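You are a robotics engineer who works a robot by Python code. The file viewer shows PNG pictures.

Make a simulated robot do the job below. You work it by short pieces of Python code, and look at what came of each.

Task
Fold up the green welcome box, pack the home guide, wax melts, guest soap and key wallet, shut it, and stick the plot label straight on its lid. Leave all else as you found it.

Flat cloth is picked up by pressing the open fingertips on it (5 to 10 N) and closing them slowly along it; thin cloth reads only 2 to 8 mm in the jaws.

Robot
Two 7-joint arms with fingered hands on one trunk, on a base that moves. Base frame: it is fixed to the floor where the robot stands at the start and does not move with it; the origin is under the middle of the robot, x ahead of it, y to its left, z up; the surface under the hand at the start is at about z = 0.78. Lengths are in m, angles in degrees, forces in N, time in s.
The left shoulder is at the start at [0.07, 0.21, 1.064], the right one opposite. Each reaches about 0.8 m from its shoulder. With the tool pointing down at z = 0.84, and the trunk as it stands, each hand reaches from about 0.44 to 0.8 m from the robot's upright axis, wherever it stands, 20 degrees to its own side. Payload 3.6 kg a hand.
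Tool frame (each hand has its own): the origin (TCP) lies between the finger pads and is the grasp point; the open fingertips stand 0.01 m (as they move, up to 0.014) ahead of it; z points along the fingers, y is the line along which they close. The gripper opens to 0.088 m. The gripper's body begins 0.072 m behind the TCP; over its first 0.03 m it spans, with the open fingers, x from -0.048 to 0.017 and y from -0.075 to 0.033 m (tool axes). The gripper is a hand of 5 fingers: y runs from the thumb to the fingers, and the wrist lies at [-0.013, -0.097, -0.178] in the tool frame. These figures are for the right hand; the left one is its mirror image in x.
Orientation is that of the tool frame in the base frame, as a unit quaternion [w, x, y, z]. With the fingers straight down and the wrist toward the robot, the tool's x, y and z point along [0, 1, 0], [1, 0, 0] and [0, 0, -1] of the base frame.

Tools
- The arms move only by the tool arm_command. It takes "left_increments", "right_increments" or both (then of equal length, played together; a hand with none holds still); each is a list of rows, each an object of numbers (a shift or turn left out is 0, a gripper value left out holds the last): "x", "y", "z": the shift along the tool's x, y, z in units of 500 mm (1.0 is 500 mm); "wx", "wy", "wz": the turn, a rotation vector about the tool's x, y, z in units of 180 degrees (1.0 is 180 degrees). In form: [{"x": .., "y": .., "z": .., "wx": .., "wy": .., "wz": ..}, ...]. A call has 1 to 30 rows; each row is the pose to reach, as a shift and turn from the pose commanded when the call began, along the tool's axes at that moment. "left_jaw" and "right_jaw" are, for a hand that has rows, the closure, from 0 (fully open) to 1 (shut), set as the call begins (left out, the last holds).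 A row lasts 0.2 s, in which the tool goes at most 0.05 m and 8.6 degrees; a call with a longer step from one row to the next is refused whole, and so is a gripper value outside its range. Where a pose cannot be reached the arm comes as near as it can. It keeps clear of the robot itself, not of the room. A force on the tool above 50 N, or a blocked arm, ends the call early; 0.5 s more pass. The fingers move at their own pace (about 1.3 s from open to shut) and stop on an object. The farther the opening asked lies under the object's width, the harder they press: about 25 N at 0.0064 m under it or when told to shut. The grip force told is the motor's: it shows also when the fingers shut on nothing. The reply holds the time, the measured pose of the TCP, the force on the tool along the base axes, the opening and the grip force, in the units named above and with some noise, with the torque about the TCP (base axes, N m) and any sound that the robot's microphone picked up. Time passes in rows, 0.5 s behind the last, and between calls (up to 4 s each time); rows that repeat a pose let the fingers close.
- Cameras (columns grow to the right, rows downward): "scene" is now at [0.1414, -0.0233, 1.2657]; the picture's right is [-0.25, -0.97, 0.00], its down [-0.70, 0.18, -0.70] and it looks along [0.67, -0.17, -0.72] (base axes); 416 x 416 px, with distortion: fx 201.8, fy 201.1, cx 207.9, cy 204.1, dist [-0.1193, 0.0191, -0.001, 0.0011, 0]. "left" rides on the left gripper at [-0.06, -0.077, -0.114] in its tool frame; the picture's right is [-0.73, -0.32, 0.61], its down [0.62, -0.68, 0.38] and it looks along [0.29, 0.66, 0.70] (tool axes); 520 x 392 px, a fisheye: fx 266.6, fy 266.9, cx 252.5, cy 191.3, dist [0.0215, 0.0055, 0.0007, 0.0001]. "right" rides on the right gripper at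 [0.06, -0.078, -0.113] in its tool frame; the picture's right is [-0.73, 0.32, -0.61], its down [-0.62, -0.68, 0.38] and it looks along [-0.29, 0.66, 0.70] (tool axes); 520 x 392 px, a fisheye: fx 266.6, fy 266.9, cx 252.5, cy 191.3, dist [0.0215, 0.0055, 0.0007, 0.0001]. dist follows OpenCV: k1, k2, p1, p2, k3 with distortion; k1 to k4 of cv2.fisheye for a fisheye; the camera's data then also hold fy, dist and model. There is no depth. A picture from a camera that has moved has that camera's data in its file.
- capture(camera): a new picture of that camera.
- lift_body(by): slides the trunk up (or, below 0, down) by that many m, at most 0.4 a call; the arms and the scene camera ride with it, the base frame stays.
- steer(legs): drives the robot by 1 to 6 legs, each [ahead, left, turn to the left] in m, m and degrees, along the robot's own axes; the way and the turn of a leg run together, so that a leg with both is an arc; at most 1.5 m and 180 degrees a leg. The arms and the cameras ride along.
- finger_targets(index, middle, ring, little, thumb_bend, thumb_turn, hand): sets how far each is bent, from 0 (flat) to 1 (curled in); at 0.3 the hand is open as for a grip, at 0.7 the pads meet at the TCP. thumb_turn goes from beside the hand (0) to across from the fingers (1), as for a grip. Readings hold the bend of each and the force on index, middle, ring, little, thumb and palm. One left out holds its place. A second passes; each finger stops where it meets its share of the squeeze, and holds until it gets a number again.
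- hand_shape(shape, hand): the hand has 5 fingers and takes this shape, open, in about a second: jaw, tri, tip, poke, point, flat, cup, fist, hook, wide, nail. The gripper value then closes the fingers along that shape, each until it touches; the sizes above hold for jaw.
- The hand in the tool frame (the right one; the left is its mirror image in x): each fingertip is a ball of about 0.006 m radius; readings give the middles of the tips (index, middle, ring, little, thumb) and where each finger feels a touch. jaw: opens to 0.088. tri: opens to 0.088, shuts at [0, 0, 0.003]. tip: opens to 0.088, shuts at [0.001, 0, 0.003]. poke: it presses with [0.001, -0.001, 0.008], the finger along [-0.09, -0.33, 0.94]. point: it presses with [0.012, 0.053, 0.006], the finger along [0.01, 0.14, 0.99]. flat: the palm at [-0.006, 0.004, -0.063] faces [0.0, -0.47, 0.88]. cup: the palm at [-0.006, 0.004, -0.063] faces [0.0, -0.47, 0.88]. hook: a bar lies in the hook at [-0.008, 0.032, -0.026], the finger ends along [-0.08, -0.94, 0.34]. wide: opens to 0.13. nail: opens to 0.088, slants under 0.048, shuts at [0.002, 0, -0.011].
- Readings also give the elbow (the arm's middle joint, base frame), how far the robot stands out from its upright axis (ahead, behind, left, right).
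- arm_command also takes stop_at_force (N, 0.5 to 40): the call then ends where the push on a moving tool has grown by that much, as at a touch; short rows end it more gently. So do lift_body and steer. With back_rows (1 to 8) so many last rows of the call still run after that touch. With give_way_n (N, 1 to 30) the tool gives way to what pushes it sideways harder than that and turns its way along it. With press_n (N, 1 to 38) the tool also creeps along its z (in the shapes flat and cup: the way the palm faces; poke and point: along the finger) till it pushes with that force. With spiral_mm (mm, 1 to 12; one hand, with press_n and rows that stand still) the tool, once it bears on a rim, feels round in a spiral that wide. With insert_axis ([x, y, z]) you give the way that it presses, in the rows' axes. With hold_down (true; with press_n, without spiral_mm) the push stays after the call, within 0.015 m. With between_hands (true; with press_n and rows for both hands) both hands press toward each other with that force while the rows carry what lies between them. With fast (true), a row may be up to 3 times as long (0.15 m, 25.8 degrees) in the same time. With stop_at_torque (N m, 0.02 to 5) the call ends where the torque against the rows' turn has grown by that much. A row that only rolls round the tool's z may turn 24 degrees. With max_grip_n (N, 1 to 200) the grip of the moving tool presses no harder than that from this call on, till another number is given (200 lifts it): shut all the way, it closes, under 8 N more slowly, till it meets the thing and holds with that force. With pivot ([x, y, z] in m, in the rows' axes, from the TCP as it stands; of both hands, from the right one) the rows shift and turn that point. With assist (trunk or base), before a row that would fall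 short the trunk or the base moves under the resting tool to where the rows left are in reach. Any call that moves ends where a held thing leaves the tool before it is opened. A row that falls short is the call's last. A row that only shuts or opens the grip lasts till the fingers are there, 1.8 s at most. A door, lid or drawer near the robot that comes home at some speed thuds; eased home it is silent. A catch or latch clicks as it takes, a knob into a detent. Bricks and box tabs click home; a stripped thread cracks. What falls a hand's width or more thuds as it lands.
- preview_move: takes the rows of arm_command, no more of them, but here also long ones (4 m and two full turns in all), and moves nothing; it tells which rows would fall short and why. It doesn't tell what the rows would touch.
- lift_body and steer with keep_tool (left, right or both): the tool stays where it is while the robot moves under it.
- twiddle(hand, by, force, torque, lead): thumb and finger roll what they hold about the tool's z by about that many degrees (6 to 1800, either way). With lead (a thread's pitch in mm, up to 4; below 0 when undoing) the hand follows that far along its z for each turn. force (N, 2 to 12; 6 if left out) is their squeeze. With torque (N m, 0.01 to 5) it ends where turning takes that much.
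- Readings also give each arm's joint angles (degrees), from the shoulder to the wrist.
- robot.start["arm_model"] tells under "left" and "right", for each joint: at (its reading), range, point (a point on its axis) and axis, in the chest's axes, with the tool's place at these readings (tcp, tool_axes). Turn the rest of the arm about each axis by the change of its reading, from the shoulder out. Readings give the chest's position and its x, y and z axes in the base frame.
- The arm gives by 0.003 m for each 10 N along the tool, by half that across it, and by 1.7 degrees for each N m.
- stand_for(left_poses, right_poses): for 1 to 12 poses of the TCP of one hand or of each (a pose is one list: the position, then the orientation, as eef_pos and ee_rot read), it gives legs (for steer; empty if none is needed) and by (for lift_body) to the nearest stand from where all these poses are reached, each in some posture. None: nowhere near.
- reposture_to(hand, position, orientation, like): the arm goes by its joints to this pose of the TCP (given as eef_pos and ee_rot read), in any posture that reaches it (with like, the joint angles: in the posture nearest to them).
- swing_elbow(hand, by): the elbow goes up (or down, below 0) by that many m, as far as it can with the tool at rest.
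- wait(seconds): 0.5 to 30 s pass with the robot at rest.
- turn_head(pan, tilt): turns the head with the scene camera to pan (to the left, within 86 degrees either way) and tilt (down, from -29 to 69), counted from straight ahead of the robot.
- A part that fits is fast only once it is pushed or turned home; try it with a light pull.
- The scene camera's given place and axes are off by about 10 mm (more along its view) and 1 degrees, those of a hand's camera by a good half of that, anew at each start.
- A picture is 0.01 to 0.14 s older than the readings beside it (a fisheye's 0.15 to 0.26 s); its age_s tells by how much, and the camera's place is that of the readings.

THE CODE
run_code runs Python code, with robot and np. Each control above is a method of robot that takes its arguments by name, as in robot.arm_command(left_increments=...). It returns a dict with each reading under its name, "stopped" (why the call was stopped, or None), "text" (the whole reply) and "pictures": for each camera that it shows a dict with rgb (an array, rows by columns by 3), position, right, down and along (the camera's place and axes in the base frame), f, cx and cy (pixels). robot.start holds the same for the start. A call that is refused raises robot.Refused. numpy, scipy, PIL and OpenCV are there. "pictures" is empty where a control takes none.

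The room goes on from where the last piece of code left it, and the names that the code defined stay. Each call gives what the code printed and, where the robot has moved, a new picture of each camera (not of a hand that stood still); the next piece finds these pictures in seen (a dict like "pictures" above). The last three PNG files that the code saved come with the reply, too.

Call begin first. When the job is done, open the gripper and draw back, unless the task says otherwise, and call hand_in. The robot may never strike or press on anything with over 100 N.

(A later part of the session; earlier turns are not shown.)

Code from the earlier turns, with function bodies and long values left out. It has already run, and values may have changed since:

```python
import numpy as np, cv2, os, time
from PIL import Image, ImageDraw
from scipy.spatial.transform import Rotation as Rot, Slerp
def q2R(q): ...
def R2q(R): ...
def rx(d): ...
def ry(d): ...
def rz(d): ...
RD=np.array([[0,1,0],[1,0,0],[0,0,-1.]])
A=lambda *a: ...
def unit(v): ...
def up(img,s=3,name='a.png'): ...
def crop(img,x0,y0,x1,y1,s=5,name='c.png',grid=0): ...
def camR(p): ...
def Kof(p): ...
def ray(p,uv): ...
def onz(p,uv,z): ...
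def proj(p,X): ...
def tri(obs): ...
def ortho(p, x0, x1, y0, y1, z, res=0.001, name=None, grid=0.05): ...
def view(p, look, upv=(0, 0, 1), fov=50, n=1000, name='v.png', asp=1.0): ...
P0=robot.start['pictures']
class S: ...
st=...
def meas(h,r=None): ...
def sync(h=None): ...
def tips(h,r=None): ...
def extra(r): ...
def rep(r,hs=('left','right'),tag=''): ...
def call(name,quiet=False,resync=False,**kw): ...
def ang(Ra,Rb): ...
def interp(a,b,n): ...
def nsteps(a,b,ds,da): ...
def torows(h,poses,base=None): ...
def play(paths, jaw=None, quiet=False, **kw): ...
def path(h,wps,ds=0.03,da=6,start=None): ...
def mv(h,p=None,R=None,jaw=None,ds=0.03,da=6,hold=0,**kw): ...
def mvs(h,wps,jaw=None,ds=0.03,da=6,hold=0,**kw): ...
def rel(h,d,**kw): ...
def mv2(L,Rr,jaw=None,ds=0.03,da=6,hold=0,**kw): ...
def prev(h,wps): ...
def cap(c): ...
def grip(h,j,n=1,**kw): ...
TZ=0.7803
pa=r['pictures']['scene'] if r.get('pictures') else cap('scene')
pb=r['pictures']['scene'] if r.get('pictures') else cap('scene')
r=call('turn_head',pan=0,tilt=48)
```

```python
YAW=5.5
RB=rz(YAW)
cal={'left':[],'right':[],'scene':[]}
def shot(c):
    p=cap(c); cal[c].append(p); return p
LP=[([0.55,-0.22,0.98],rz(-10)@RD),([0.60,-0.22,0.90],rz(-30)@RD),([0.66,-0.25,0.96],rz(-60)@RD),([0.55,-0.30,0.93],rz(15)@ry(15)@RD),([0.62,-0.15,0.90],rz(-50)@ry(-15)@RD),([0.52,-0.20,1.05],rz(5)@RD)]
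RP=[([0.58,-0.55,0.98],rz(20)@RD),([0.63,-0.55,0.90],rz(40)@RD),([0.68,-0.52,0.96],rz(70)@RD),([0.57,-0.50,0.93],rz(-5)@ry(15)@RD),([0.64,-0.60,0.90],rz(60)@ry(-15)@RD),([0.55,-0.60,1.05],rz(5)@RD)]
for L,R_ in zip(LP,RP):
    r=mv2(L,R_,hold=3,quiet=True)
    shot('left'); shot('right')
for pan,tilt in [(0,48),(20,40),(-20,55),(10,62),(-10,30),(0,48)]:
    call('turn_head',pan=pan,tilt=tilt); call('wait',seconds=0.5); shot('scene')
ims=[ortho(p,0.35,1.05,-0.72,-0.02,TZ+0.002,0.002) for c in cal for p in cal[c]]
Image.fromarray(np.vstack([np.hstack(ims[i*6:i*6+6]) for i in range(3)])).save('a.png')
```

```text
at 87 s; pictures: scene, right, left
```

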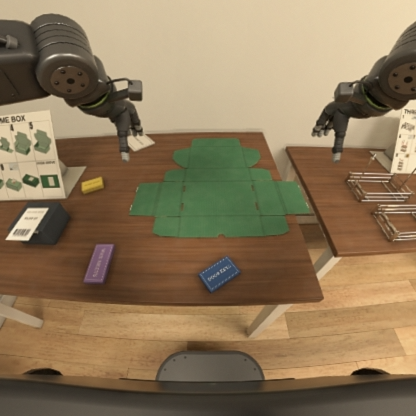

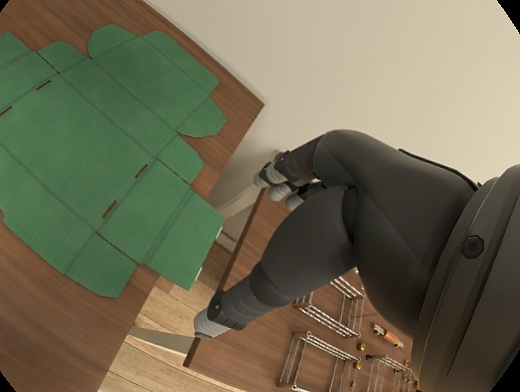

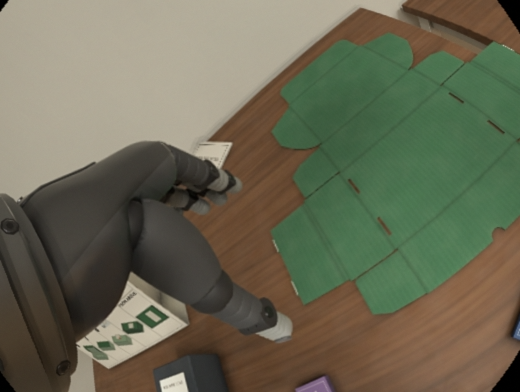

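View /workdir/runs/start0/a.png

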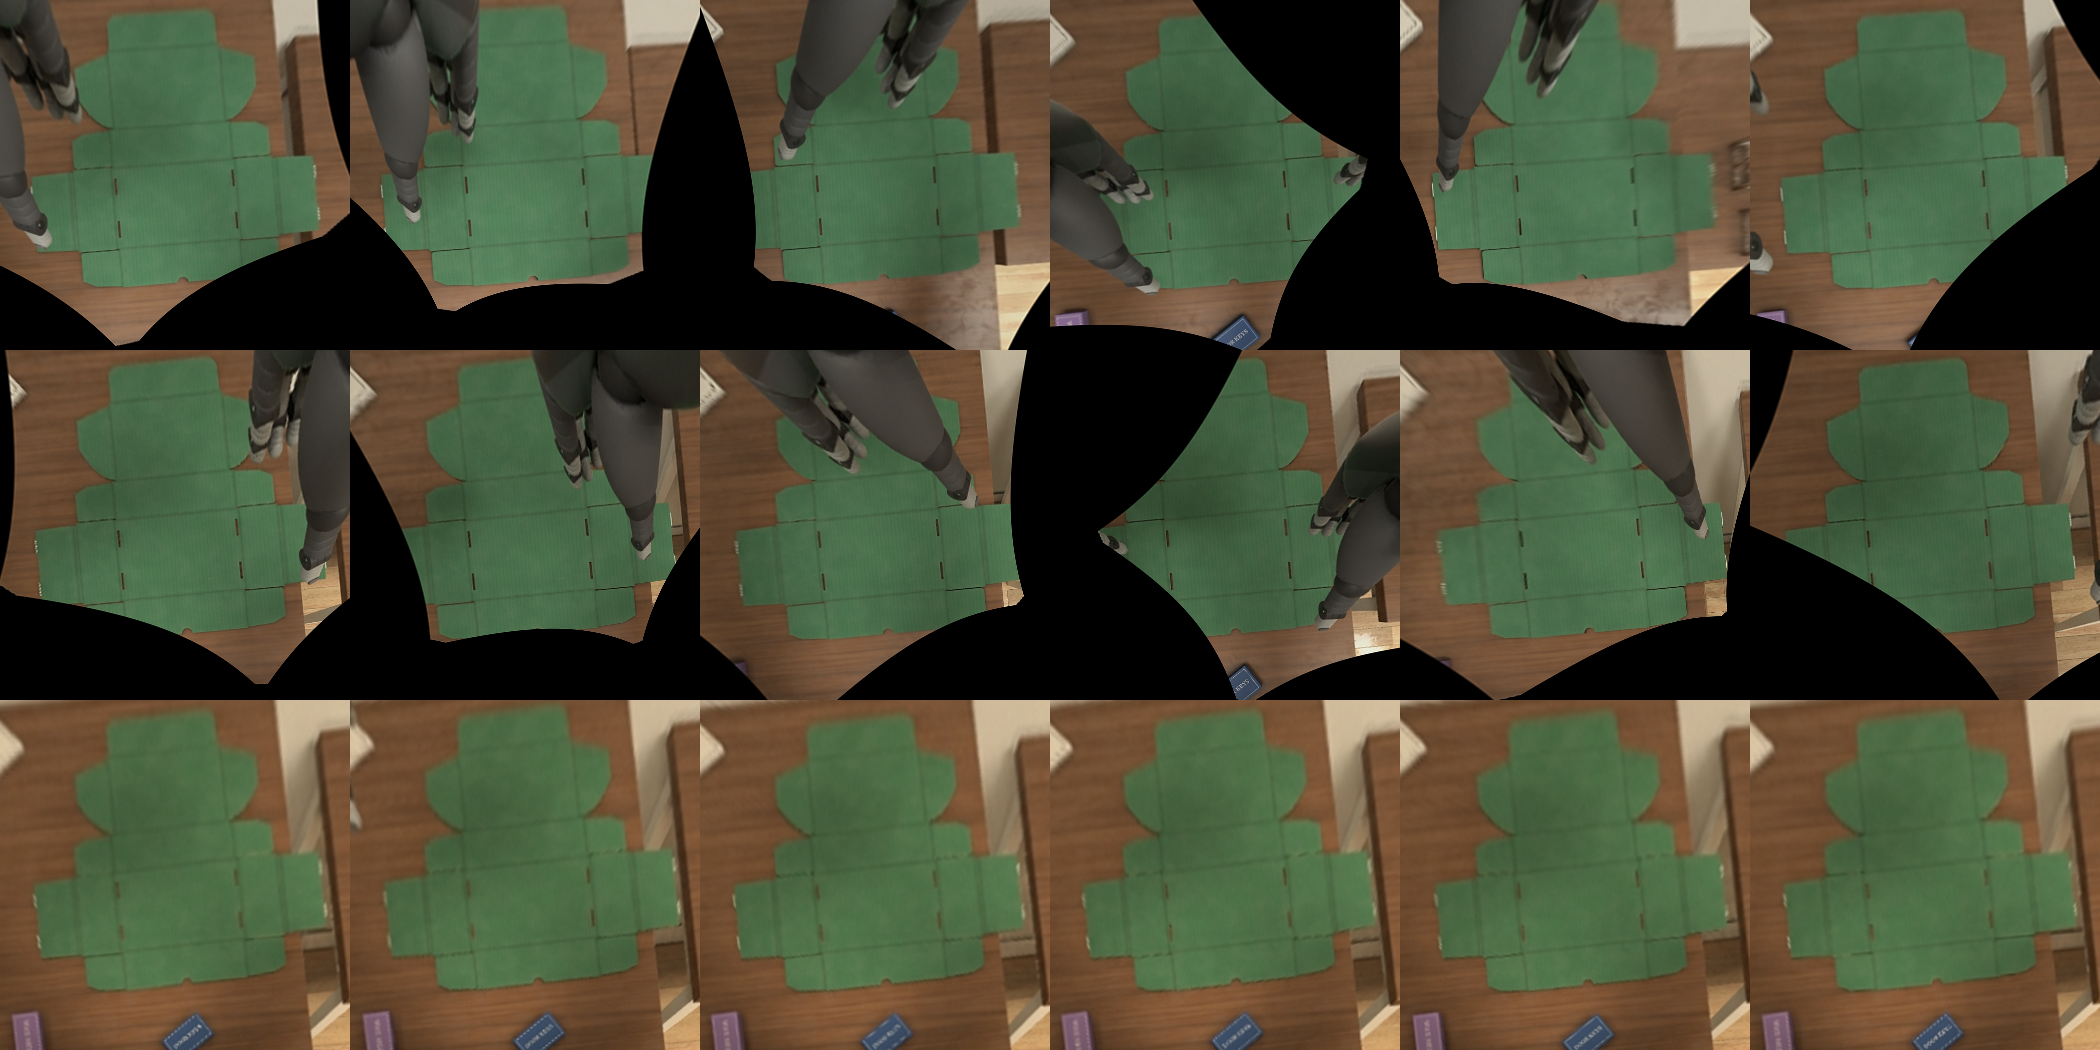

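```python
from scipy.optimize import least_squares
X0,X1,Y0,Y1,RES=0.42,1.08,-0.72,-0.04,0.001
ZB=TZ+0.002
def feat(im):
    f=im.astype(np.float32); g=(f[...,1]-f[...,0])/(f.sum(2)+10)
    return g
allp=[(c,p) for c in cal for p in cal[c]]
O=[ortho(p,X0,X1,Y0,Y1,ZB,RES) for c,p in allp]
def valid(im):
    f=im.astype(np.float32); sat=(f.max(2)-f.min(2))/(f.max(2)+1)
    return (sat>0.22)|0
F=[feat(o) for o in O]
def darkmask(im):
    f=im.astype(np.float32); sat=(f.max(2)-f.min(2))/(f.max(2)+1)
    m=(sat<0.16).astype(np.uint8); return cv2.morphologyEx(m,cv2.MORPH_OPEN,np.ones((7,7)))
Mk=[darkmask(o) for o in O]
lm=[(0.676,-0.254),(0.590,-0.263),(0.70,-0.492),(0.613,-0.50),(0.495,-0.393),(0.692,-0.086),(0.543,-0.100),(0.48,-0.20),(0.775,-0.175),(0.793,-0.238),(0.912,-0.168),(0.94,-0.235),(1.015,-0.235),(0.815,-0.48),(0.805,-0.555),(0.945,-0.525),(0.52,-0.585),(0.705,-0.168),(0.543,-0.187),(1.03,-0.435),(0.955,-0.455)]
obs=[]; hw=22; sw=18
for li,(x,y) in enumerate(lm):
    r0=int(round((X1-x)/RES)); c0=int(round((Y1-y)/RES))
    ref=None
    for k in [6,5,11,8,0,2]:
        if Mk[k][r0-hw-5:r0+hw+6,c0-hw-5:c0+hw+6].sum()==0: ref=k;break
    if ref is None: print('noref',li); continue
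    T=F[ref][r0-hw:r0+hw+1,c0-hw:c0+hw+1]
    for k in range(len(O)):
        W=F[k][max(0,r0-hw-sw):r0+hw+sw+1,max(0,c0-hw-sw):c0+hw+sw+1]
        if W.shape!=(2*hw+2*sw+1,)*2: continue
        m=cv2.matchTemplate(W,T,cv2.TM_CCOEFF_NORMED); _,mx,_,(cc,rr)=cv2.minMaxLoc(m)
        if mx<(0.8 if li>3 else 0.6) or min(cc,rr)==0 or max(cc,rr)==2*sw: continue
        r1=r0+rr-sw; c1=c0+cc-sw
        if Mk[k][r1-hw:r1+hw+1,c1-hw:c1+hw+1].sum()>0: continue
        dr=0.5*(m[rr-1,cc]-m[rr+1,cc])/(m[rr-1,cc]-2*m[rr,cc]+m[rr+1,cc]); dc=0.5*(m[rr,cc-1]-m[rr,cc+1])/(m[rr,cc-1]-2*m[rr,cc]+m[rr,cc+1])
        Xw=[X1-(r1+dr)*RES,Y1-(c1+dc)*RES,ZB]
        obs.append((k,li,proj(allp[k][1],Xw)[0]))
print(len(obs),np.bincount([o[0] for o in obs]))
def fixp(p,d):
    q=dict(p); Rc=camR(p); q['position']=p['position']+Rc@d[:3]; Rn=Rc@Rot.from_rotvec(d[3:]).as_matrix()
    q['right'],q['down'],q['along']=Rn[:,0],Rn[:,1],Rn[:,2]; return q
cn=['left','right','scene']
def resid(v):
    D={c:v[i*6:i*6+6] for i,c in enumerate(cn)}; L=v[18:].reshape(-1,3)
    Q=[fixp(p,D[c]) for c,p in allp]; out=[]
    for k,li,uv in obs: out+=list((proj(Q[k],L[li])[0]-uv)/0.6)
    for c in cn:
        s=2 if c=='scene' else 1
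        out+=list(D[c][:3]/(0.006*s))+list(D[c][3:]/(0.011*s))
    out+=list((L[:,2]-ZB)/0.002); out+=list(((L[:,:2]-np.array(lm))/0.05).ravel())
    return np.array(out)
v0=np.r_[np.zeros(18),np.c_[np.array(lm),np.full(len(lm),ZB)].ravel()]
sol=least_squares(resid,v0,loss='soft_l1',x_scale=0.001)
CAL={c:sol.x[i*6:i*6+6] for i,c in enumerate(cn)}
for c in cn: print(c,CAL[c][:3]*1000,np.degrees(CAL[c][3:]))
e=resid(sol.x)[:2*len(obs)]*0.6; print('rms',np.sqrt((e**2).mean()),np.median(abs(e)),'before',np.sqrt(((resid(v0)[:2*len(obs)]*.6)**2).mean()))
print(sol.x[18:].reshape(-1,3))
```

```text
287 [17 11 11 10 12 20 17 12 14  9 13 15 21 21 21 21 21 21]
left [ 3.9182 -4.7977 -5.5827] [-0.1094 -0.2401 -0.6732]
right [ 4.0312  1.5395 -0.0586] [ 0.1939 -0.0335  0.3508]
scene [4.6023 4.3479 0.1654] [ 0.7482 -0.2003  0.8086]
rms 0.4179086476436068 0.16773812749622152 before 2.3501392072792298
[[ 0.6798 -0.2532  0.7837]
 [ 0.5932 -0.2622  0.783 ]
 [ 0.7038 -0.4931  0.7824]
 [ 0.6156 -0.5011  0.7824]
 [ 0.4977 -0.3914  0.7826]
 [ 0.6985 -0.0806  0.7827]
 [ 0.5424 -0.1068  0.7831]
 [ 0.4804 -0.2077  0.7831]
 [ 0.7798 -0.1735  0.7841]
 [ 0.7983 -0.2362  0.7834]
 [ 0.9179 -0.1665  0.7843]
 [ 0.9474 -0.2334  0.783 ]
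 [ 1.0217 -0.2342  0.7837]
 [ 0.8175 -0.4815  0.784 ]
 [ 0.8093 -0.5576  0.7825]
 [ 0.948  -0.5383  0.7844]
 [ 0.5224 -0.5865  0.7817]
 [ 0.7096 -0.1661  0.784 ]
 [ 0.5436 -0.1936  0.7825]
 [ 1.0351 -0.4366  0.7837]
 [ 0.9588 -0.456   0.7832]]
at 87 s; pictures: none, as the robot has not moved
```

```python
lib3=r'''
def fixp(p,d):
    q=dict(p); Rc=camR(p); q['position']=p['position']+Rc@d[:3]; Rn=Rc@Rot.from_rotvec(d[3:]).as_matrix()
    q['right'],q['down'],q['along']=Rn[:,0],Rn[:,1],Rn[:,2]; return q
def toW(p):
    # camera expressed in the work frame
    q=dict(p); q['position']=RW.T@(p['position']-OW)
    for k in ('right','down','along'): q[k]=RW.T@p[k]
    return q
def cw(c,p=None): return toW(fixp(p if p is not None else cap(c),CAL[c]))
def B(p): return OW+RW@np.array(p,float)
def W(p): return (np.array(p,float)-OW)@RW
'''
open('lib3.py','w').write(lib3); exec(lib3)
OW=A(0.648,-0.3775,TZ); RW=rz(5.5)
ims=[];ms=[]
for c in ['left','right']:
    for p in cal[c]:
        q=cw(c,p); im=ortho(q,-0.19,0.40,-0.32,0.32,0.003,0.0005)
        m=cv2.dilate(darkmask(im),np.ones((25,25)))==0
        xs=np.arange(0.40,-0.19,-0.0005); ys=np.arange(0.32,-0.32,-0.0005)
        X,Y=np.meshgrid(xs,ys,indexing='ij'); d2=(X-q['position'][0])**2+(Y-q['position'][1])**2+q['position'][2]**2
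        w=m*(q['position'][2]/d2**1.5)**3
        ims.append(im.astype(float)*(110/np.median(im[m][:,1]))); ms.append(w)
Z=sum(i*w[...,None] for i,w in zip(ims,ms))/(sum(ms)[...,None]+1e-9)
Z=np.clip((Z-30)*1.8,0,255).astype(np.uint8)
I=Image.fromarray(Z); d=ImageDraw.Draw(I,'RGBA')
for x in np.arange(-0.15,0.4,0.05): r_=(0.40-x)/0.0005; d.line([(0,r_),(1280,r_)],fill=(255,255,0,40)); d.text((2,r_-11),'%.2f'%x,fill=(255,255,0,255))
for y in np.arange(-0.3,0.32,0.05): c_=(0.32-y)/0.0005; d.line([(c_,0),(c_,1180)],fill=(255,255,0,40)); d.text((c_+2,2),'%.2f'%y,fill=(255,255,0,255))
I.save('blank.png')
```

```text
at 87 s; pictures: blank.png
```

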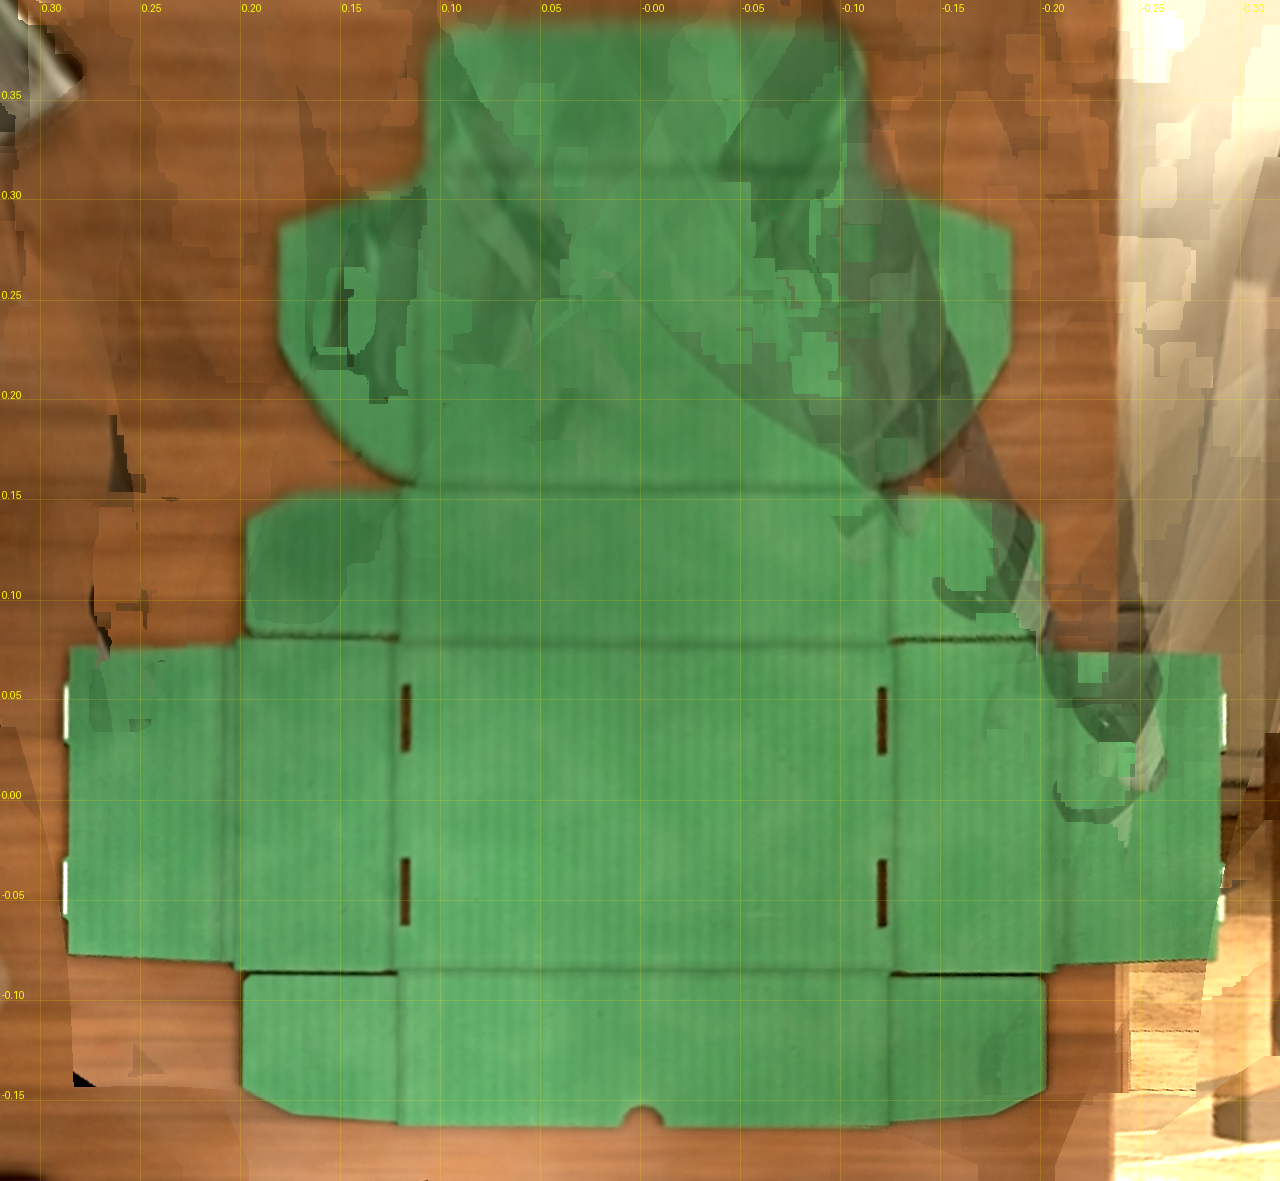

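```python
OW=B([-0.0035,-0.002,0]); RW=rz(5.4)
lib4=r'''
def meas(h,r=None):
    r=r or st.r
    return W(r[h+'_eef_pos']),RW.T@q2R(r[h+'_ee_rot'])
def Fw(h,r=None): return np.array((r or st.r)[h+'_ft_force'])@RW
def extra(r):
    out=[]
    for l in r['text'].split('\n'):
        k=l.split(':')[0]
        if k.startswith('left_') or k.startswith('right_') or k in ('clock','trunk travel left (down, up)','robot x, y, heading','stands out','chest position','chest axes','head pan, tilt'): continue
        if 'joints allow a turn' in l or 'fingertips at the last pose' in l: continue
        if l.strip().startswith('at ') and 'pictures' in l: continue
        out.append(l)
    return ' | '.join(o for o in out if o.strip())
def rep(r=None,hs=('left','right'),tag=''):
    r=r or st.r
    e=extra(r)
    for h in hs:
        p,R=meas(h,r)
        print(tag,h[0].upper(),p,'F',Fw(h,r).round(1),'gap',r[h+'_finger_gap'],'ff',r[h+'_finger forces'])
    if e or r.get('stopped'): print('   >>',e or r.get('stopped'))
def shape(h,s): return call('hand_shape',shape=s,hand=h)
def fing(h,**k): return call('finger_targets',hand=h,**k)
def wait(t=0.5): return call('wait',seconds=t)
def repost(h,p,R,like=None):
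    kw={} if like is None else {'like':list(like)}
    r=call('reposture_to',hand=h,position=B(p).tolist(),orientation=R2q(RW@R),**kw)
    m=meas(h)
    st.cmd[h]=(np.array(p,float),R) if np.linalg.norm(m[0]-p)<0.004 else m
    return r
def tile(ims,name,cols=None):
    cols=cols or len(ims); h=max(i.shape[0] for i in ims); w=max(i.shape[1] for i in ims)
    rows=(len(ims)+cols-1)//cols; T=np.zeros((rows*h,cols*w,3),np.uint8)
    for k,i in enumerate(ims): T[k//cols*h:k//cols*h+i.shape[0],k%cols*w:k%cols*w+i.shape[1]]=i
    Image.fromarray(T).save(name)
def gam(im,g=0.7): return (255*(im/255.)**g).astype(np.uint8)
'''
open('lib4.py','w').write(lib4); exec(lib4); sync()
print(OW,st.cmd)
r=mv2(([-0.05,0.06,0.20],rz(0)@RD),([-0.03,-0.14,0.19],rz(0)@RD),hold=2)
shape('right','nail'); grip('right',0.6,3)
print(st.r['right_fingertips'],st.r['right_bend'])
q=cw('left'); v=view(q,meas('right')[0]+A(0,0,0.03),fov=50,n=900,name='v1.png')
```

```text
[ 0.6447 -0.3798  0.7803] {'left': (array([-0.1063,  0.1905,  0.2696]), array([[ 0.0037,  1.    ,  0.0058],
       [ 1.    , -0.0037,  0.0025],
       [ 0.0026,  0.0058, -1.    ]])), 'right': (array([-0.1162, -0.2106,  0.2691]), array([[ 0.0051,  1.    , -0.0016],
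       [ 1.    , -0.0051, -0.0042],
       [-0.0042, -0.0016, -1.    ]]))}
 L [-0.052   0.0592  0.1995] F [ 0.7 -0.1  0.9] gap 0.0827 ff [0.0, 0.1, 0.1, 0.0, 0.0, 0.0]
 R [-0.0279 -0.1407  0.1905] F [ 1.3 -0.1  0.4] gap 0.088 ff [0.0, 0.1, 0.0, 0.1, 0.0, 0.1]
 R [-0.0279 -0.1407  0.1905] F [-0.2  0.5  0. ] gap 0.0365 ff [0.0, 0.0, 0.0, 0.0, 0.0, 0.0]
[[0.0008, 0.0239, -0.0104], [-0.0077, -0.0021, -0.0395], [-0.0213, -0.0057, -0.0461], [-0.0307, -0.007, -0.0518], [0.0011, -0.0248, -0.011]] [0.63, 0.93, 0.95, 0.96, 0.41, 1.0]
at 93 s; pictures: scene, right, left, v1.png
```

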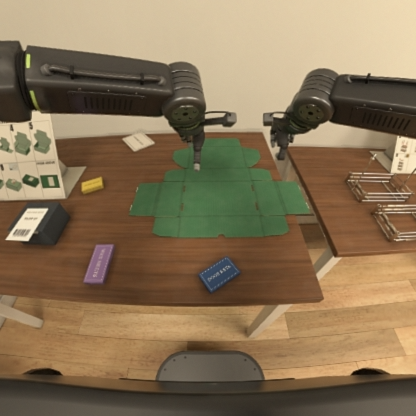

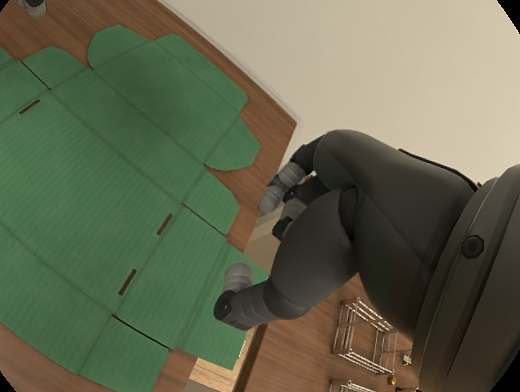

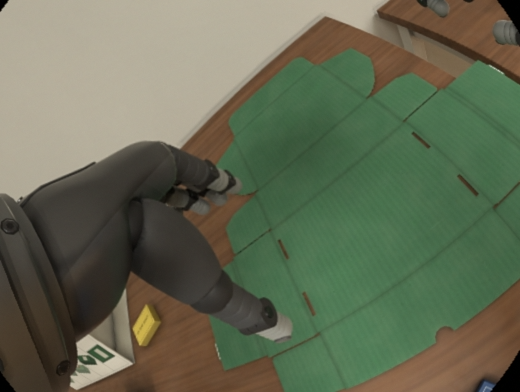

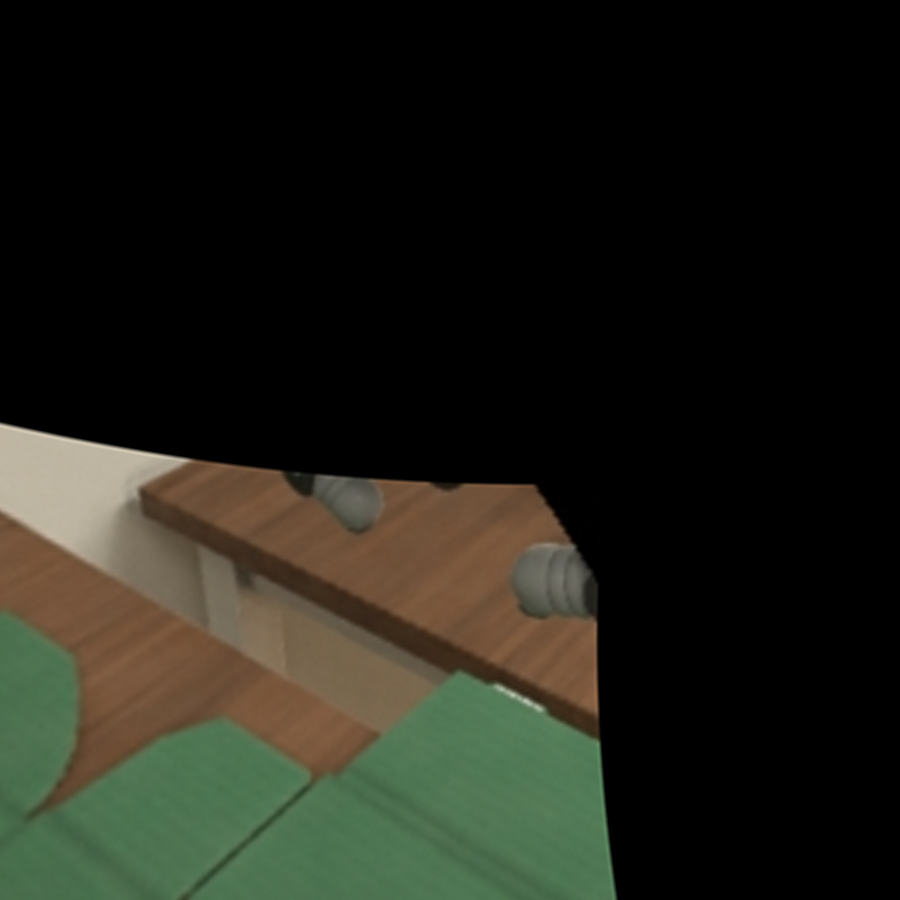

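```python
Rl=rz(-65)@ry(-25)@RD
print(prev('left',[([0.0,0.05,0.17],Rl)]))
r=mv2(([0.0,0.05,0.17],Rl),([-0.03,-0.14,0.15],RD),hold=2)
ims=[]
def handpic():
    wait(0.5); q=cw('left'); v=view(q,meas('right')[0]+A(-0.01,0,0.05),fov=42,n=600,name=None); ims.append(gam(v['rgb'],0.6))
handpic()
for s in ['jaw','point','poke','flat','tip']:
    shape('right',s); wait(0.5); handpic(); print(s,st.r['right_bend'],np.array(st.r['right_fingertips']).round(3).tolist())
tile(ims,'a.png',3)
```

```text
every row is in reach
 L [-0.0019  0.0489  0.1686] F [-0.1 -0.1 -0.1] gap 0.0827 ff [0.1, 0.1, 0.0, 0.0, 0.0, 0.1]
 R [-0.0266 -0.139   0.1505] F [-0.1 -0.5  0. ] gap 0.0355 ff [0.0, 0.0, 0.0, 0.0, 0.0, 0.1]
jaw [0.32, 0.3, 0.3, 0.31, 0.35, 0.97] [[0.004, 0.049, 0.001], [-0.008, 0.05, 0.003], [-0.023, 0.05, -0.0], [-0.036, 0.046, -0.015], [0.0, -0.051, 0.0]]
point [0.29, 1.0, 1.0, 1.0, 0.99, 0.87] [[0.012, 0.052, 0.0], [-0.008, -0.006, -0.048], [-0.022, -0.009, -0.053], [-0.031, -0.008, -0.056], [0.015, 0.026, -0.023]]
poke [0.71, 0.93, 0.95, 0.96, 1.0, 1.0] [[0.001, -0.002, 0.002], [-0.008, -0.003, -0.04], [-0.02, -0.006, -0.046], [-0.032, -0.009, -0.051], [0.005, -0.003, -0.034]]
flat [0.02, 0.0, 0.01, 0.01, 0.7, 0.0] [[0.009, 0.078, -0.017], [-0.009, 0.089, -0.016], [-0.027, 0.081, -0.02], [-0.047, 0.063, -0.03], [0.033, 0.048, -0.04]]
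tip [0.31, 0.93, 0.95, 0.96, 0.3, 0.97] [[-0.001, 0.048, 0.002], [-0.007, -0.003, -0.04], [-0.02, -0.006, -0.045], [-0.032, -0.007, -0.052], [-0.001, -0.05, 0.001]]
at 108 s; pictures: scene, right, left, a.png
```

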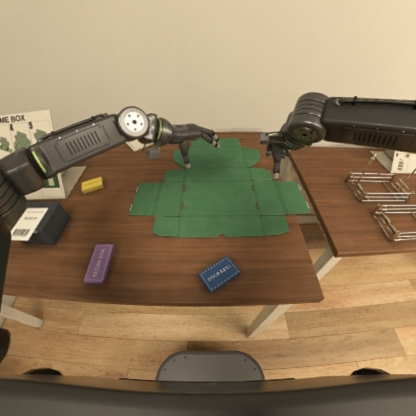

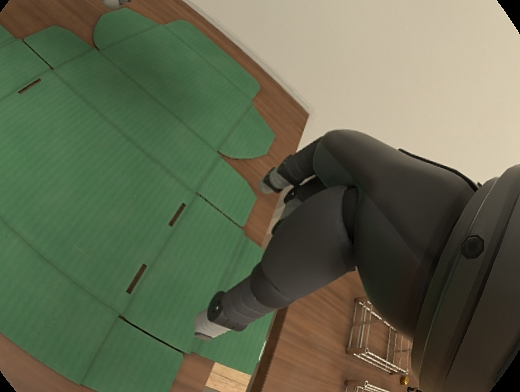

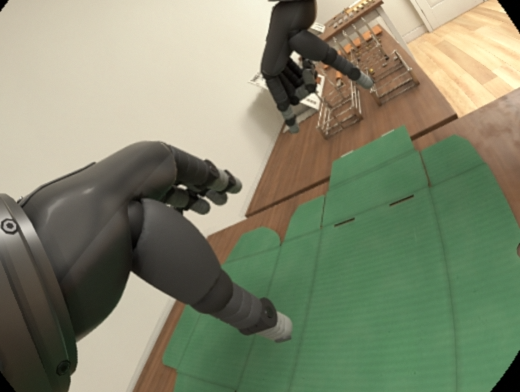

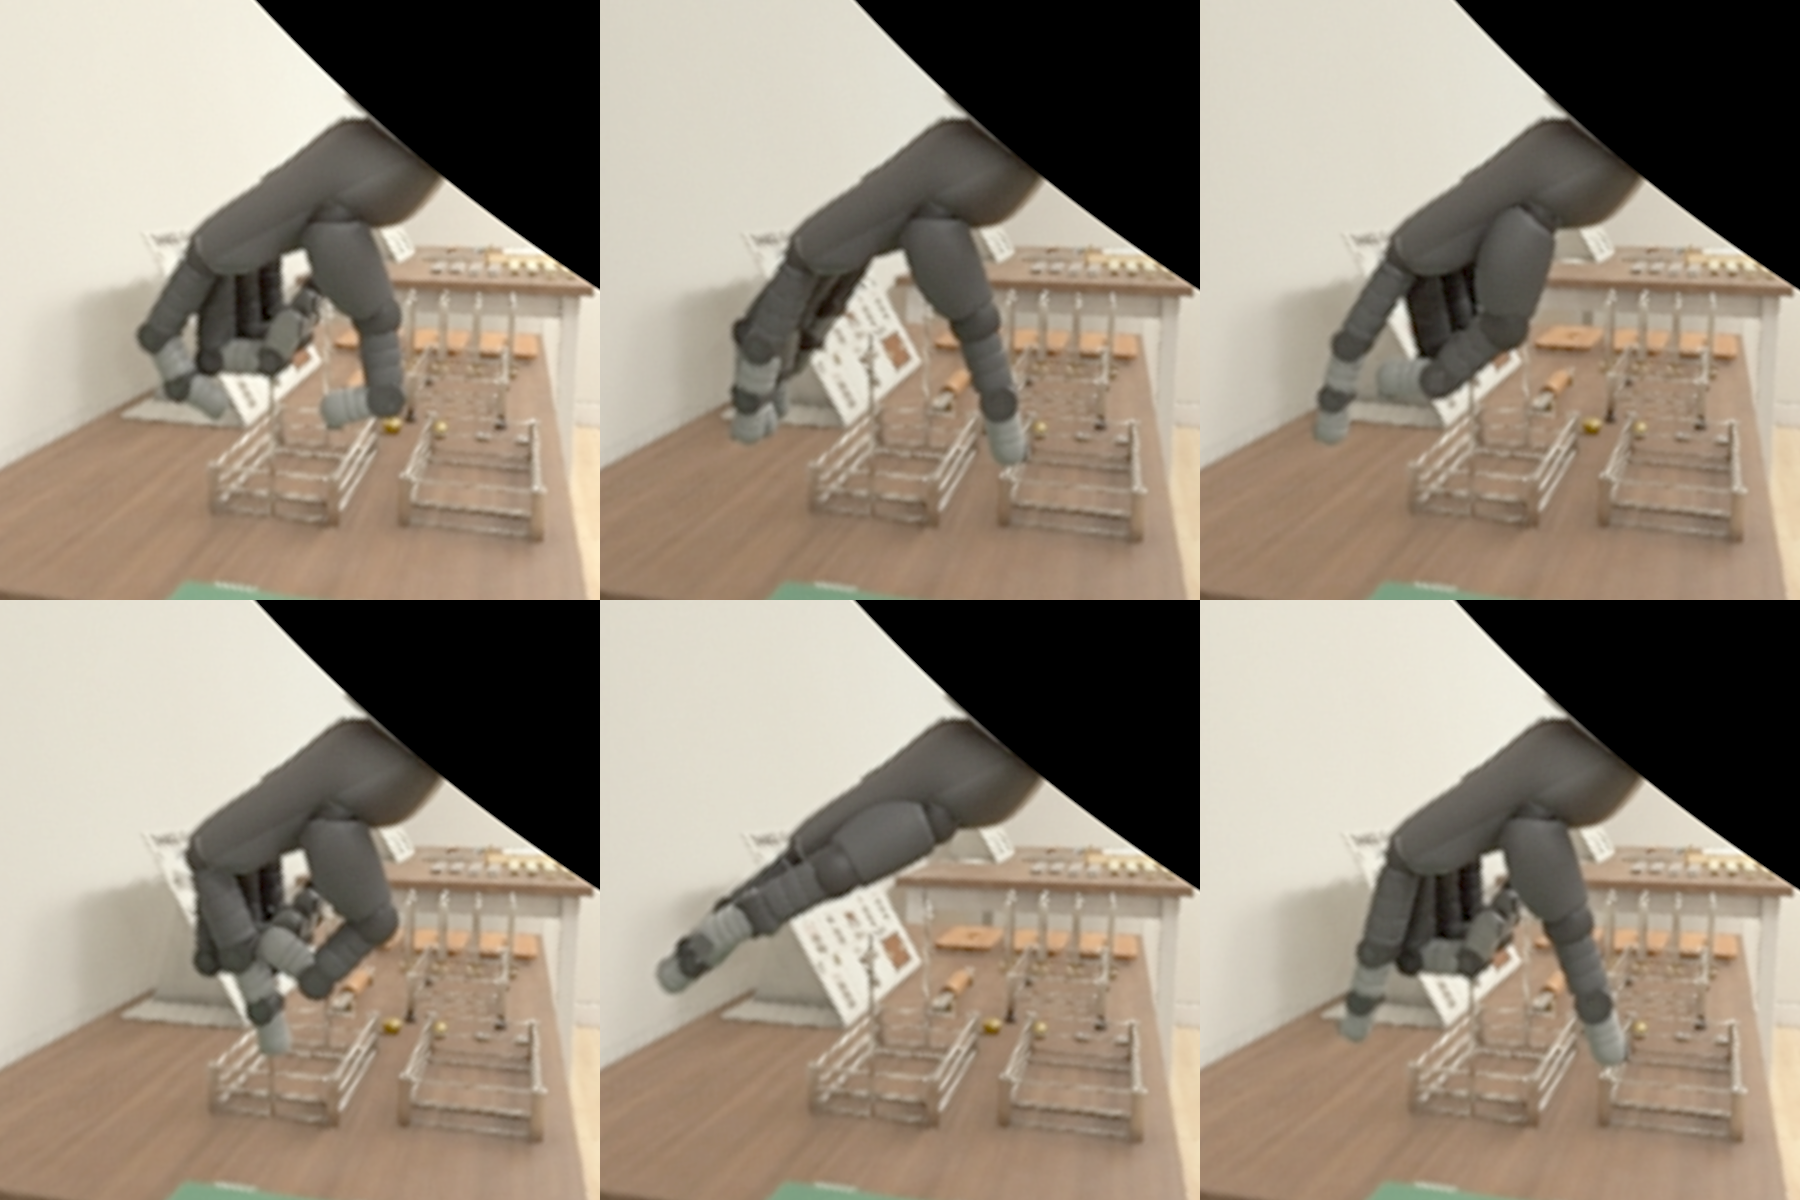

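```python
lib5=r'''
def tl(h,i): return np.array(st.r[h+'_fingertips'][i])
def at(off,p,R): return (np.array(p,float)-R@off,R)
def touch(h,d,f=3,ds=0.002,**kw):
    p=st.cmd[h][0]+np.array(d,float)
    ps=path(h,[(p,None)],ds=max(ds,np.linalg.norm(d)/29.5))
    r=play({h:ps},stop_at_force=f,quiet=True,**kw); return r
def still(h,n=4,**kw): return play({h:[st.cmd[h]]*n},**kw)
'''
open('lib5.py','w').write(lib5); exec(lib5)
shape('right','nail'); grip('right',0.6,3,quiet=True)
r=fing('right',index=0.0); wait(0.5)
print(st.r['right_bend'],st.r['right_fingertips'])
RL=rz(-60)@RD
Rr=ry(-10)@RD
th=tl('right',4)
r=mv2(([0.015,0.05,0.04],RL),at(th,[-0.185,-0.075,0.05],Rr),hold=2)
touch('left',[0,0,-0.04],3); rep(hs=['left']); print(tips('left'))
touch('right',[0,0,-0.05],2); rep(hs=['right']); print(tips('right'))
```

```text
[0.14, 0.93, 0.95, 0.96, 0.39, 1.0] [[0.0088, 0.0692, -0.0129], [-0.0058, -0.0031, -0.0401], [-0.0214, -0.006, -0.0476], [-0.0315, -0.0069, -0.0523], [0.0013, -0.0239, -0.0117]]
 L [0.0123 0.0488 0.0391] F [0.3 0.3 0.4] gap 0.0827 ff [0.0, 0.0, 0.0, 0.0, 0.0, 0.0]
 R [-0.1586 -0.0755  0.0436] F [-0.4  0.4  0.2] gap 0.0912 ff [0.0, 0.0, 0.0, 0.0, 0.0, 0.0]
 L [0.0134 0.0476 0.0122] F [0.3 0.6 1. ] gap 0.0826 ff [0.1, 0.5, 0.0, 0.1, 0.0, 0.0]
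   >> stopped in row 16 (left hand): the force on the tool changed by as much as was asked; the commanded pose now lies on the row's line, as far along as the tool got
 L [0.0134 0.0476 0.0122] F [0.3 0.6 1. ] gap 0.0826 ff [0.1, 0.5, 0.0, 0.1, 0.0, 0.0]
   >> stopped in row 16 (left hand): the force on the tool changed by as much as was asked; the commanded pose now lies on the row's line, as far along as the tool got
[[ 0.0325  0.003   0.0092]
 [ 0.0468  0.0082  0.0085]
 [ 0.0578  0.0159  0.0117]
 [ 0.0682  0.0249  0.028 ]
 [-0.0115  0.0909  0.0115]]
 R [-0.158  -0.0758 -0.0018] F [ 0.3 -0.1 -0.4] gap 0.0912 ff [0.1, 0.0, 0.1, 0.0, 0.1, 0.0]
   >> stopped in row 25 (right hand): the force on the tool changed by as much as was asked; the commanded pose now lies on the row's line, as far along as the tool got
 R [-0.158  -0.0758 -0.0018] F [ 0.3 -0.1 -0.4] gap 0.0912 ff [0.1, 0.0, 0.1, 0.0, 0.1, 0.0]
   >> stopped in row 25 (right hand): the force on the tool changed by as much as was asked; the commanded pose now lies on the row's line, as far along as the tool got
[[-0.0821 -0.0664  0.0332]
 [-0.168  -0.082   0.0371]
 [-0.1721 -0.0976  0.0439]
 [-0.1738 -0.1078  0.0483]
 [-0.1836 -0.0747  0.0056]]
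at 124 s; pictures: scene, right, left
```

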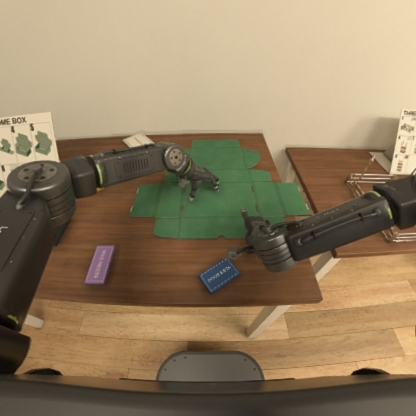

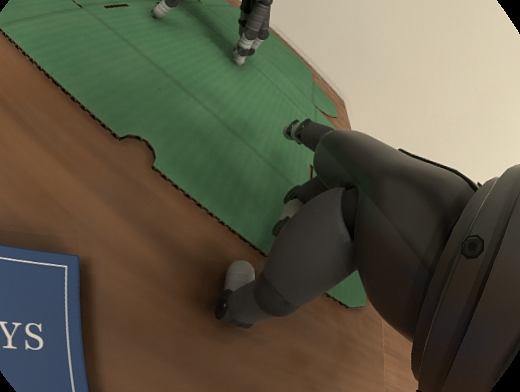

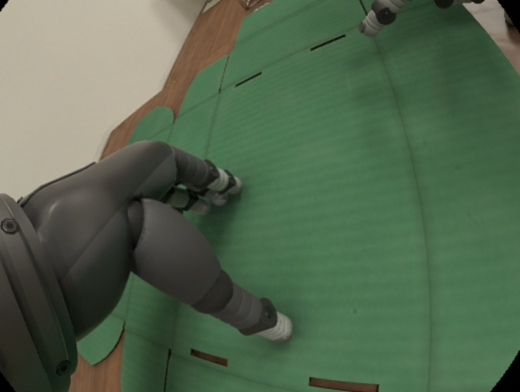

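```python
r=still('left',8,press_n=12,hold_down=True)
print(tips('left'))
p,R=st.cmd['right']
r=mv('right',p+A(0.010,0,-0.001),ds=0.003,hold=2)
for i in range(5):
    r=rel('right',[0.004,0,0],ds=0.002,hold=2,quiet=True)
    print(tips('right')[4],Fw('right').round(1),r['right_finger forces'],Fw('left').round(1),extra(r))
    if abs(Fw('right')[0])>6: break
q=cw('right'); v=view(q,tips('right')[4],fov=40,n=800,name='v1.png')
```

```text
L [0.0128 0.0484 0.0112] F [-1.4  2.9 13. ] gap 0.0828 ff [0.1, 12.5, 0.1, 0.0, 0.3, 0.0]
[[ 0.0321  0.0039  0.0092]
 [ 0.0459  0.0103  0.0099]
 [ 0.0573  0.017   0.0119]
 [ 0.0675  0.0262  0.0282]
 [-0.0133  0.0922  0.0081]]
 R [-0.1488 -0.0765 -0.001 ] F [ 0.4 -0.8  2.7] gap 0.0913 ff [0.0, 0.0, 0.0, 0.0, 2.5, 0.0]
[-0.173  -0.075   0.0071] [-1.8  0.5  3.2] [0.0, 0.0, 0.0, 0.0, 3.0, 0.0] [-2.5  3.3 11.4] 
[-0.1691 -0.0752  0.0071] [-1.7  0.7  2.9] [0.1, 0.0, 0.1, 0.1, 3.7, 0.0] [-1.2  2.  11.3] 
[-0.1654 -0.0751  0.0079] [-4.1  0.1  3.4] [0.0, 0.0, 0.0, 0.1, 6.2, 0.1] [-2.4  2.8 12.1] 
[-0.1625 -0.0749  0.0057] [-6.8 -0.6  6.7] [0.0, 0.0, 0.1, 0.0, 10.8, 0.0] [ 1.   1.6 11.5]
at 132 s; pictures: scene, right, v1.png
```

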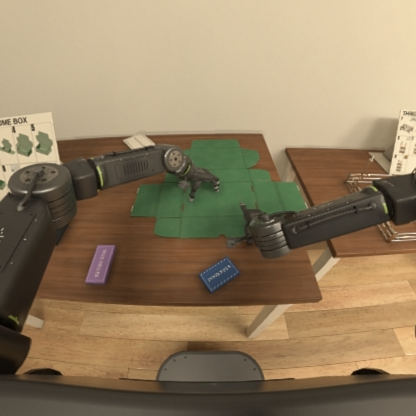

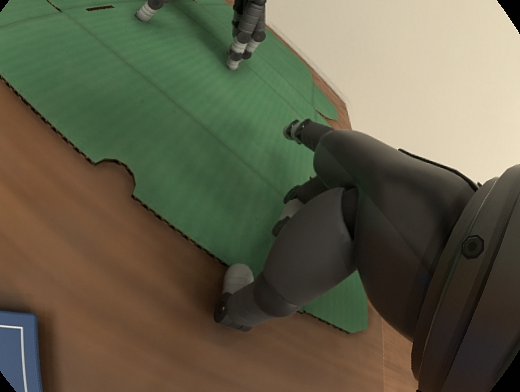

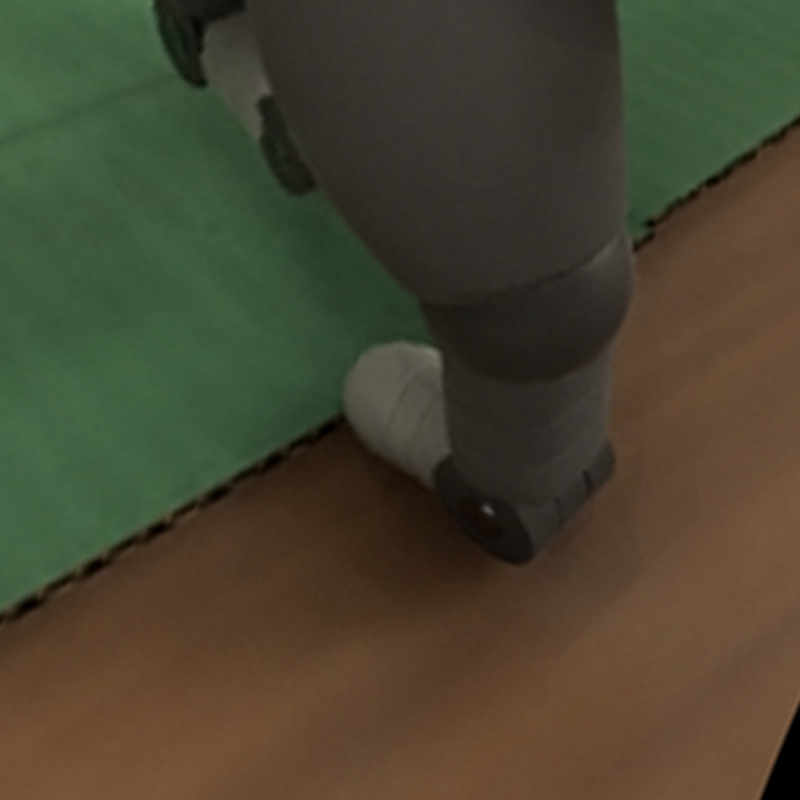

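```python
p,R=st.cmd['right']; th=tl('right',4); t0=p+R@th; print(t0)
wps=[]
for a in [2,4,6,9,12,15,18,21]:
    rr=0.0800
    wps.append(at(th,[-0.081-rr*np.cos(np.radians(a)),t0[1],0.005+rr*np.sin(np.radians(a))],R))
r=play({'right':wps+[wps[-1]]*3})
print(tips('right')[4]); rep(hs=['left'])
q=cw('right'); v=view(q,tips('right')[4],fov=60,n=800,name='v1.png')
```

```text
[-0.1598 -0.0751  0.0032]
 R [-0.1288 -0.0765  0.0294] F [ 1.  -0.4 -1.4] gap 0.0914 ff [0.1, 0.1, 0.0, 0.0, 0.0, 0.0]
[-0.1545 -0.0764  0.0366]
 L [0.0133 0.0476 0.0122] F [ 3.1 -0.8 11.2] gap 0.0812 ff [0.0, 11.5, 0.0, 0.0, 0.3, 0.0]
at 138 s; pictures: scene, right, v1.png
```

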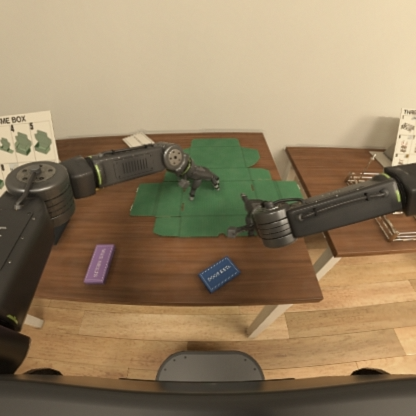

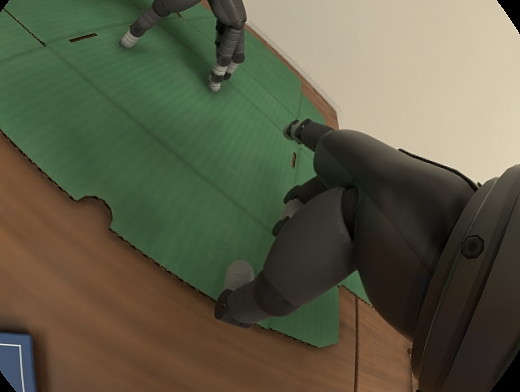

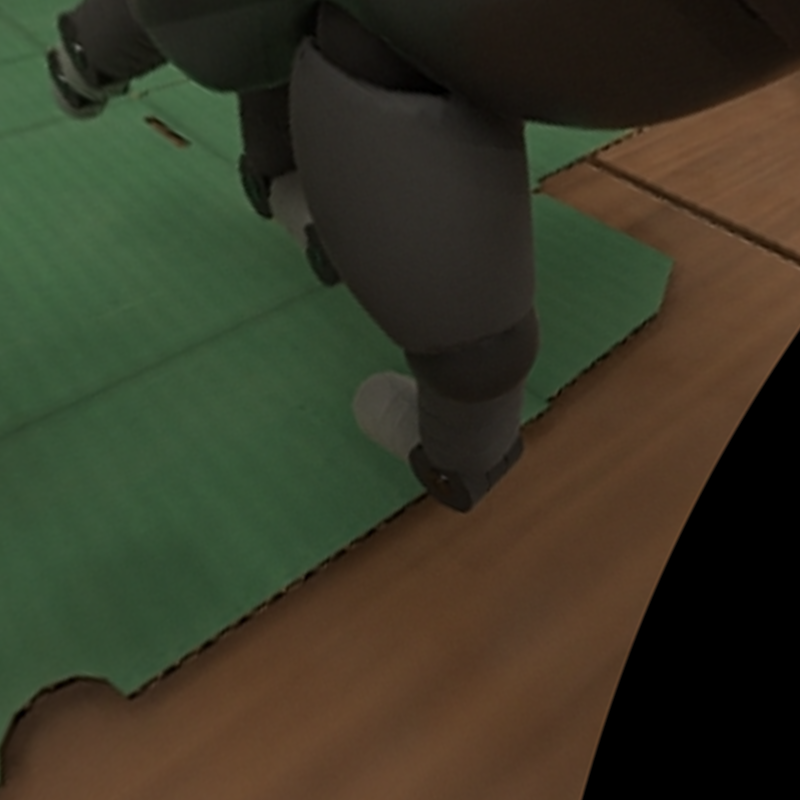

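```python
print(st.r['right_shape'])
r=rel('right',[-0.03,0,0.01])
shape('right','nail'); grip('right',0.55,4,quiet=True)
print(st.r['right_bend'],st.r['right_fingertips'],st.r['right_finger_gap'])
th=tl('right',4)
Rr=ry(-3)@RD
r=mv('right',*at(th,[-0.178,-0.075,0.018],Rr),hold=2)
touch('right',[0,0,-0.016],2); print(tips('right')[[0,4]])
r=rel('right',[0,0,-0.0012],hold=3); print(tips('right')[[0,4]])
for i in range(8):
    r=rel('right',[0.003,0,0],ds=0.0015,hold=2,quiet=True)
    print(tips('right')[4],Fw('right').round(1),r['right_finger forces'],Fw('left').round(1),extra(r))
    if abs(Fw('right')[0])>6: break
q=cw('right'); v=view(q,tips('right')[4],fov=40,n=800,name='v1.png')
```

```text
fingers
 R [-0.1588 -0.0756  0.0387] F [-0.  -0.3 -0.2] gap 0.0914 ff [0.1, 0.1, 0.0, 0.0, 0.1, 0.1]
[0.6, 0.93, 0.95, 0.96, 0.38, 1.0] [[0.0011, 0.0259, -0.0101], [-0.0058, -0.0031, -0.0401], [-0.0214, -0.006, -0.0476], [-0.0315, -0.0069, -0.0523], [-0.0004, -0.0267, -0.0108]] 0.0405
 R [-0.1514 -0.0758  0.0092] F [ 0.1 -0.   0.1] gap 0.0405 ff [0.0, 0.0, 0.0, 0.0, 0.0, 0.1]
 R [-0.151  -0.0734 -0.0021] F [ 0.4 -0.5  0.3] gap 0.0405 ff [1.0, 0.0, 0.0, 0.0, 0.0, 0.0]
   >> stopped in row 8 (right hand): the force on the tool changed by as much as was asked; the commanded pose now lies on the row's line, as far along as the tool got
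[[-0.1271 -0.073   0.0105]
 [-0.1783 -0.0738  0.0072]]
 R [-0.1515 -0.0733 -0.0023] F [1.1 0.8 2.7] gap 0.0408 ff [2.9, 0.0, 0.1, 0.1, 0.0, 0.0]
[[-0.126  -0.0718  0.0107]
 [-0.1788 -0.0738  0.0069]]
[-0.1771 -0.0742  0.0069] [-1.4  0.3  3.3] [3.2, 0.0, 0.1, 0.0, 0.1, 0.0] [-1.3 -0.1 12.2] 
[-0.1744 -0.0745  0.0066] [-1.4 -0.3  3.4] [3.4, 0.0, 0.1, 0.0, 0.0, 0.0] [-1.8  1.2 11.6] 
[-0.1695 -0.0751  0.0061] [-1.5 -0.1  3.6] [3.3, 0.0, 0.0, 0.0, 0.0, 0.1] [-1.7  2.6 13.1] 
[-0.1669 -0.0763  0.0061] [-0.7 -0.7  3.5] [3.2, 0.0, 0.0, 0.0, 0.0, 0.0] [-1.3  0.7 11.3] 
[-0.1644 -0.0756  0.0055] [-1.2 -0.4  3.3] [3.2, 0.1, 0.0, 0.0, 0.0, 0.0] [-0.6  0.5 12.7] 
[-0.1614 -0.0752  0.0058] [-2.5 -0.1  2.6] [3.3, 0.1, 0.0, 0.0, 0.0, 0.1] [-0.6  0.4 12.3] 
[-0.1607 -0.0738  0.0067] [-5.  -0.3  4.1] [2.2, 0.0, 0.0, 0.1, 4.7, 0.0] [-1.2  0.2 11.7] 
[-0.1581 -0.0725  0.0076] [-7.6 -1.   6.4] [2.9, 0.1, 0.0, 0.0, 9.2, 0.1] [ 1.4  1.4 11.7]
at 157 s; pictures: scene, right, v1.png
```

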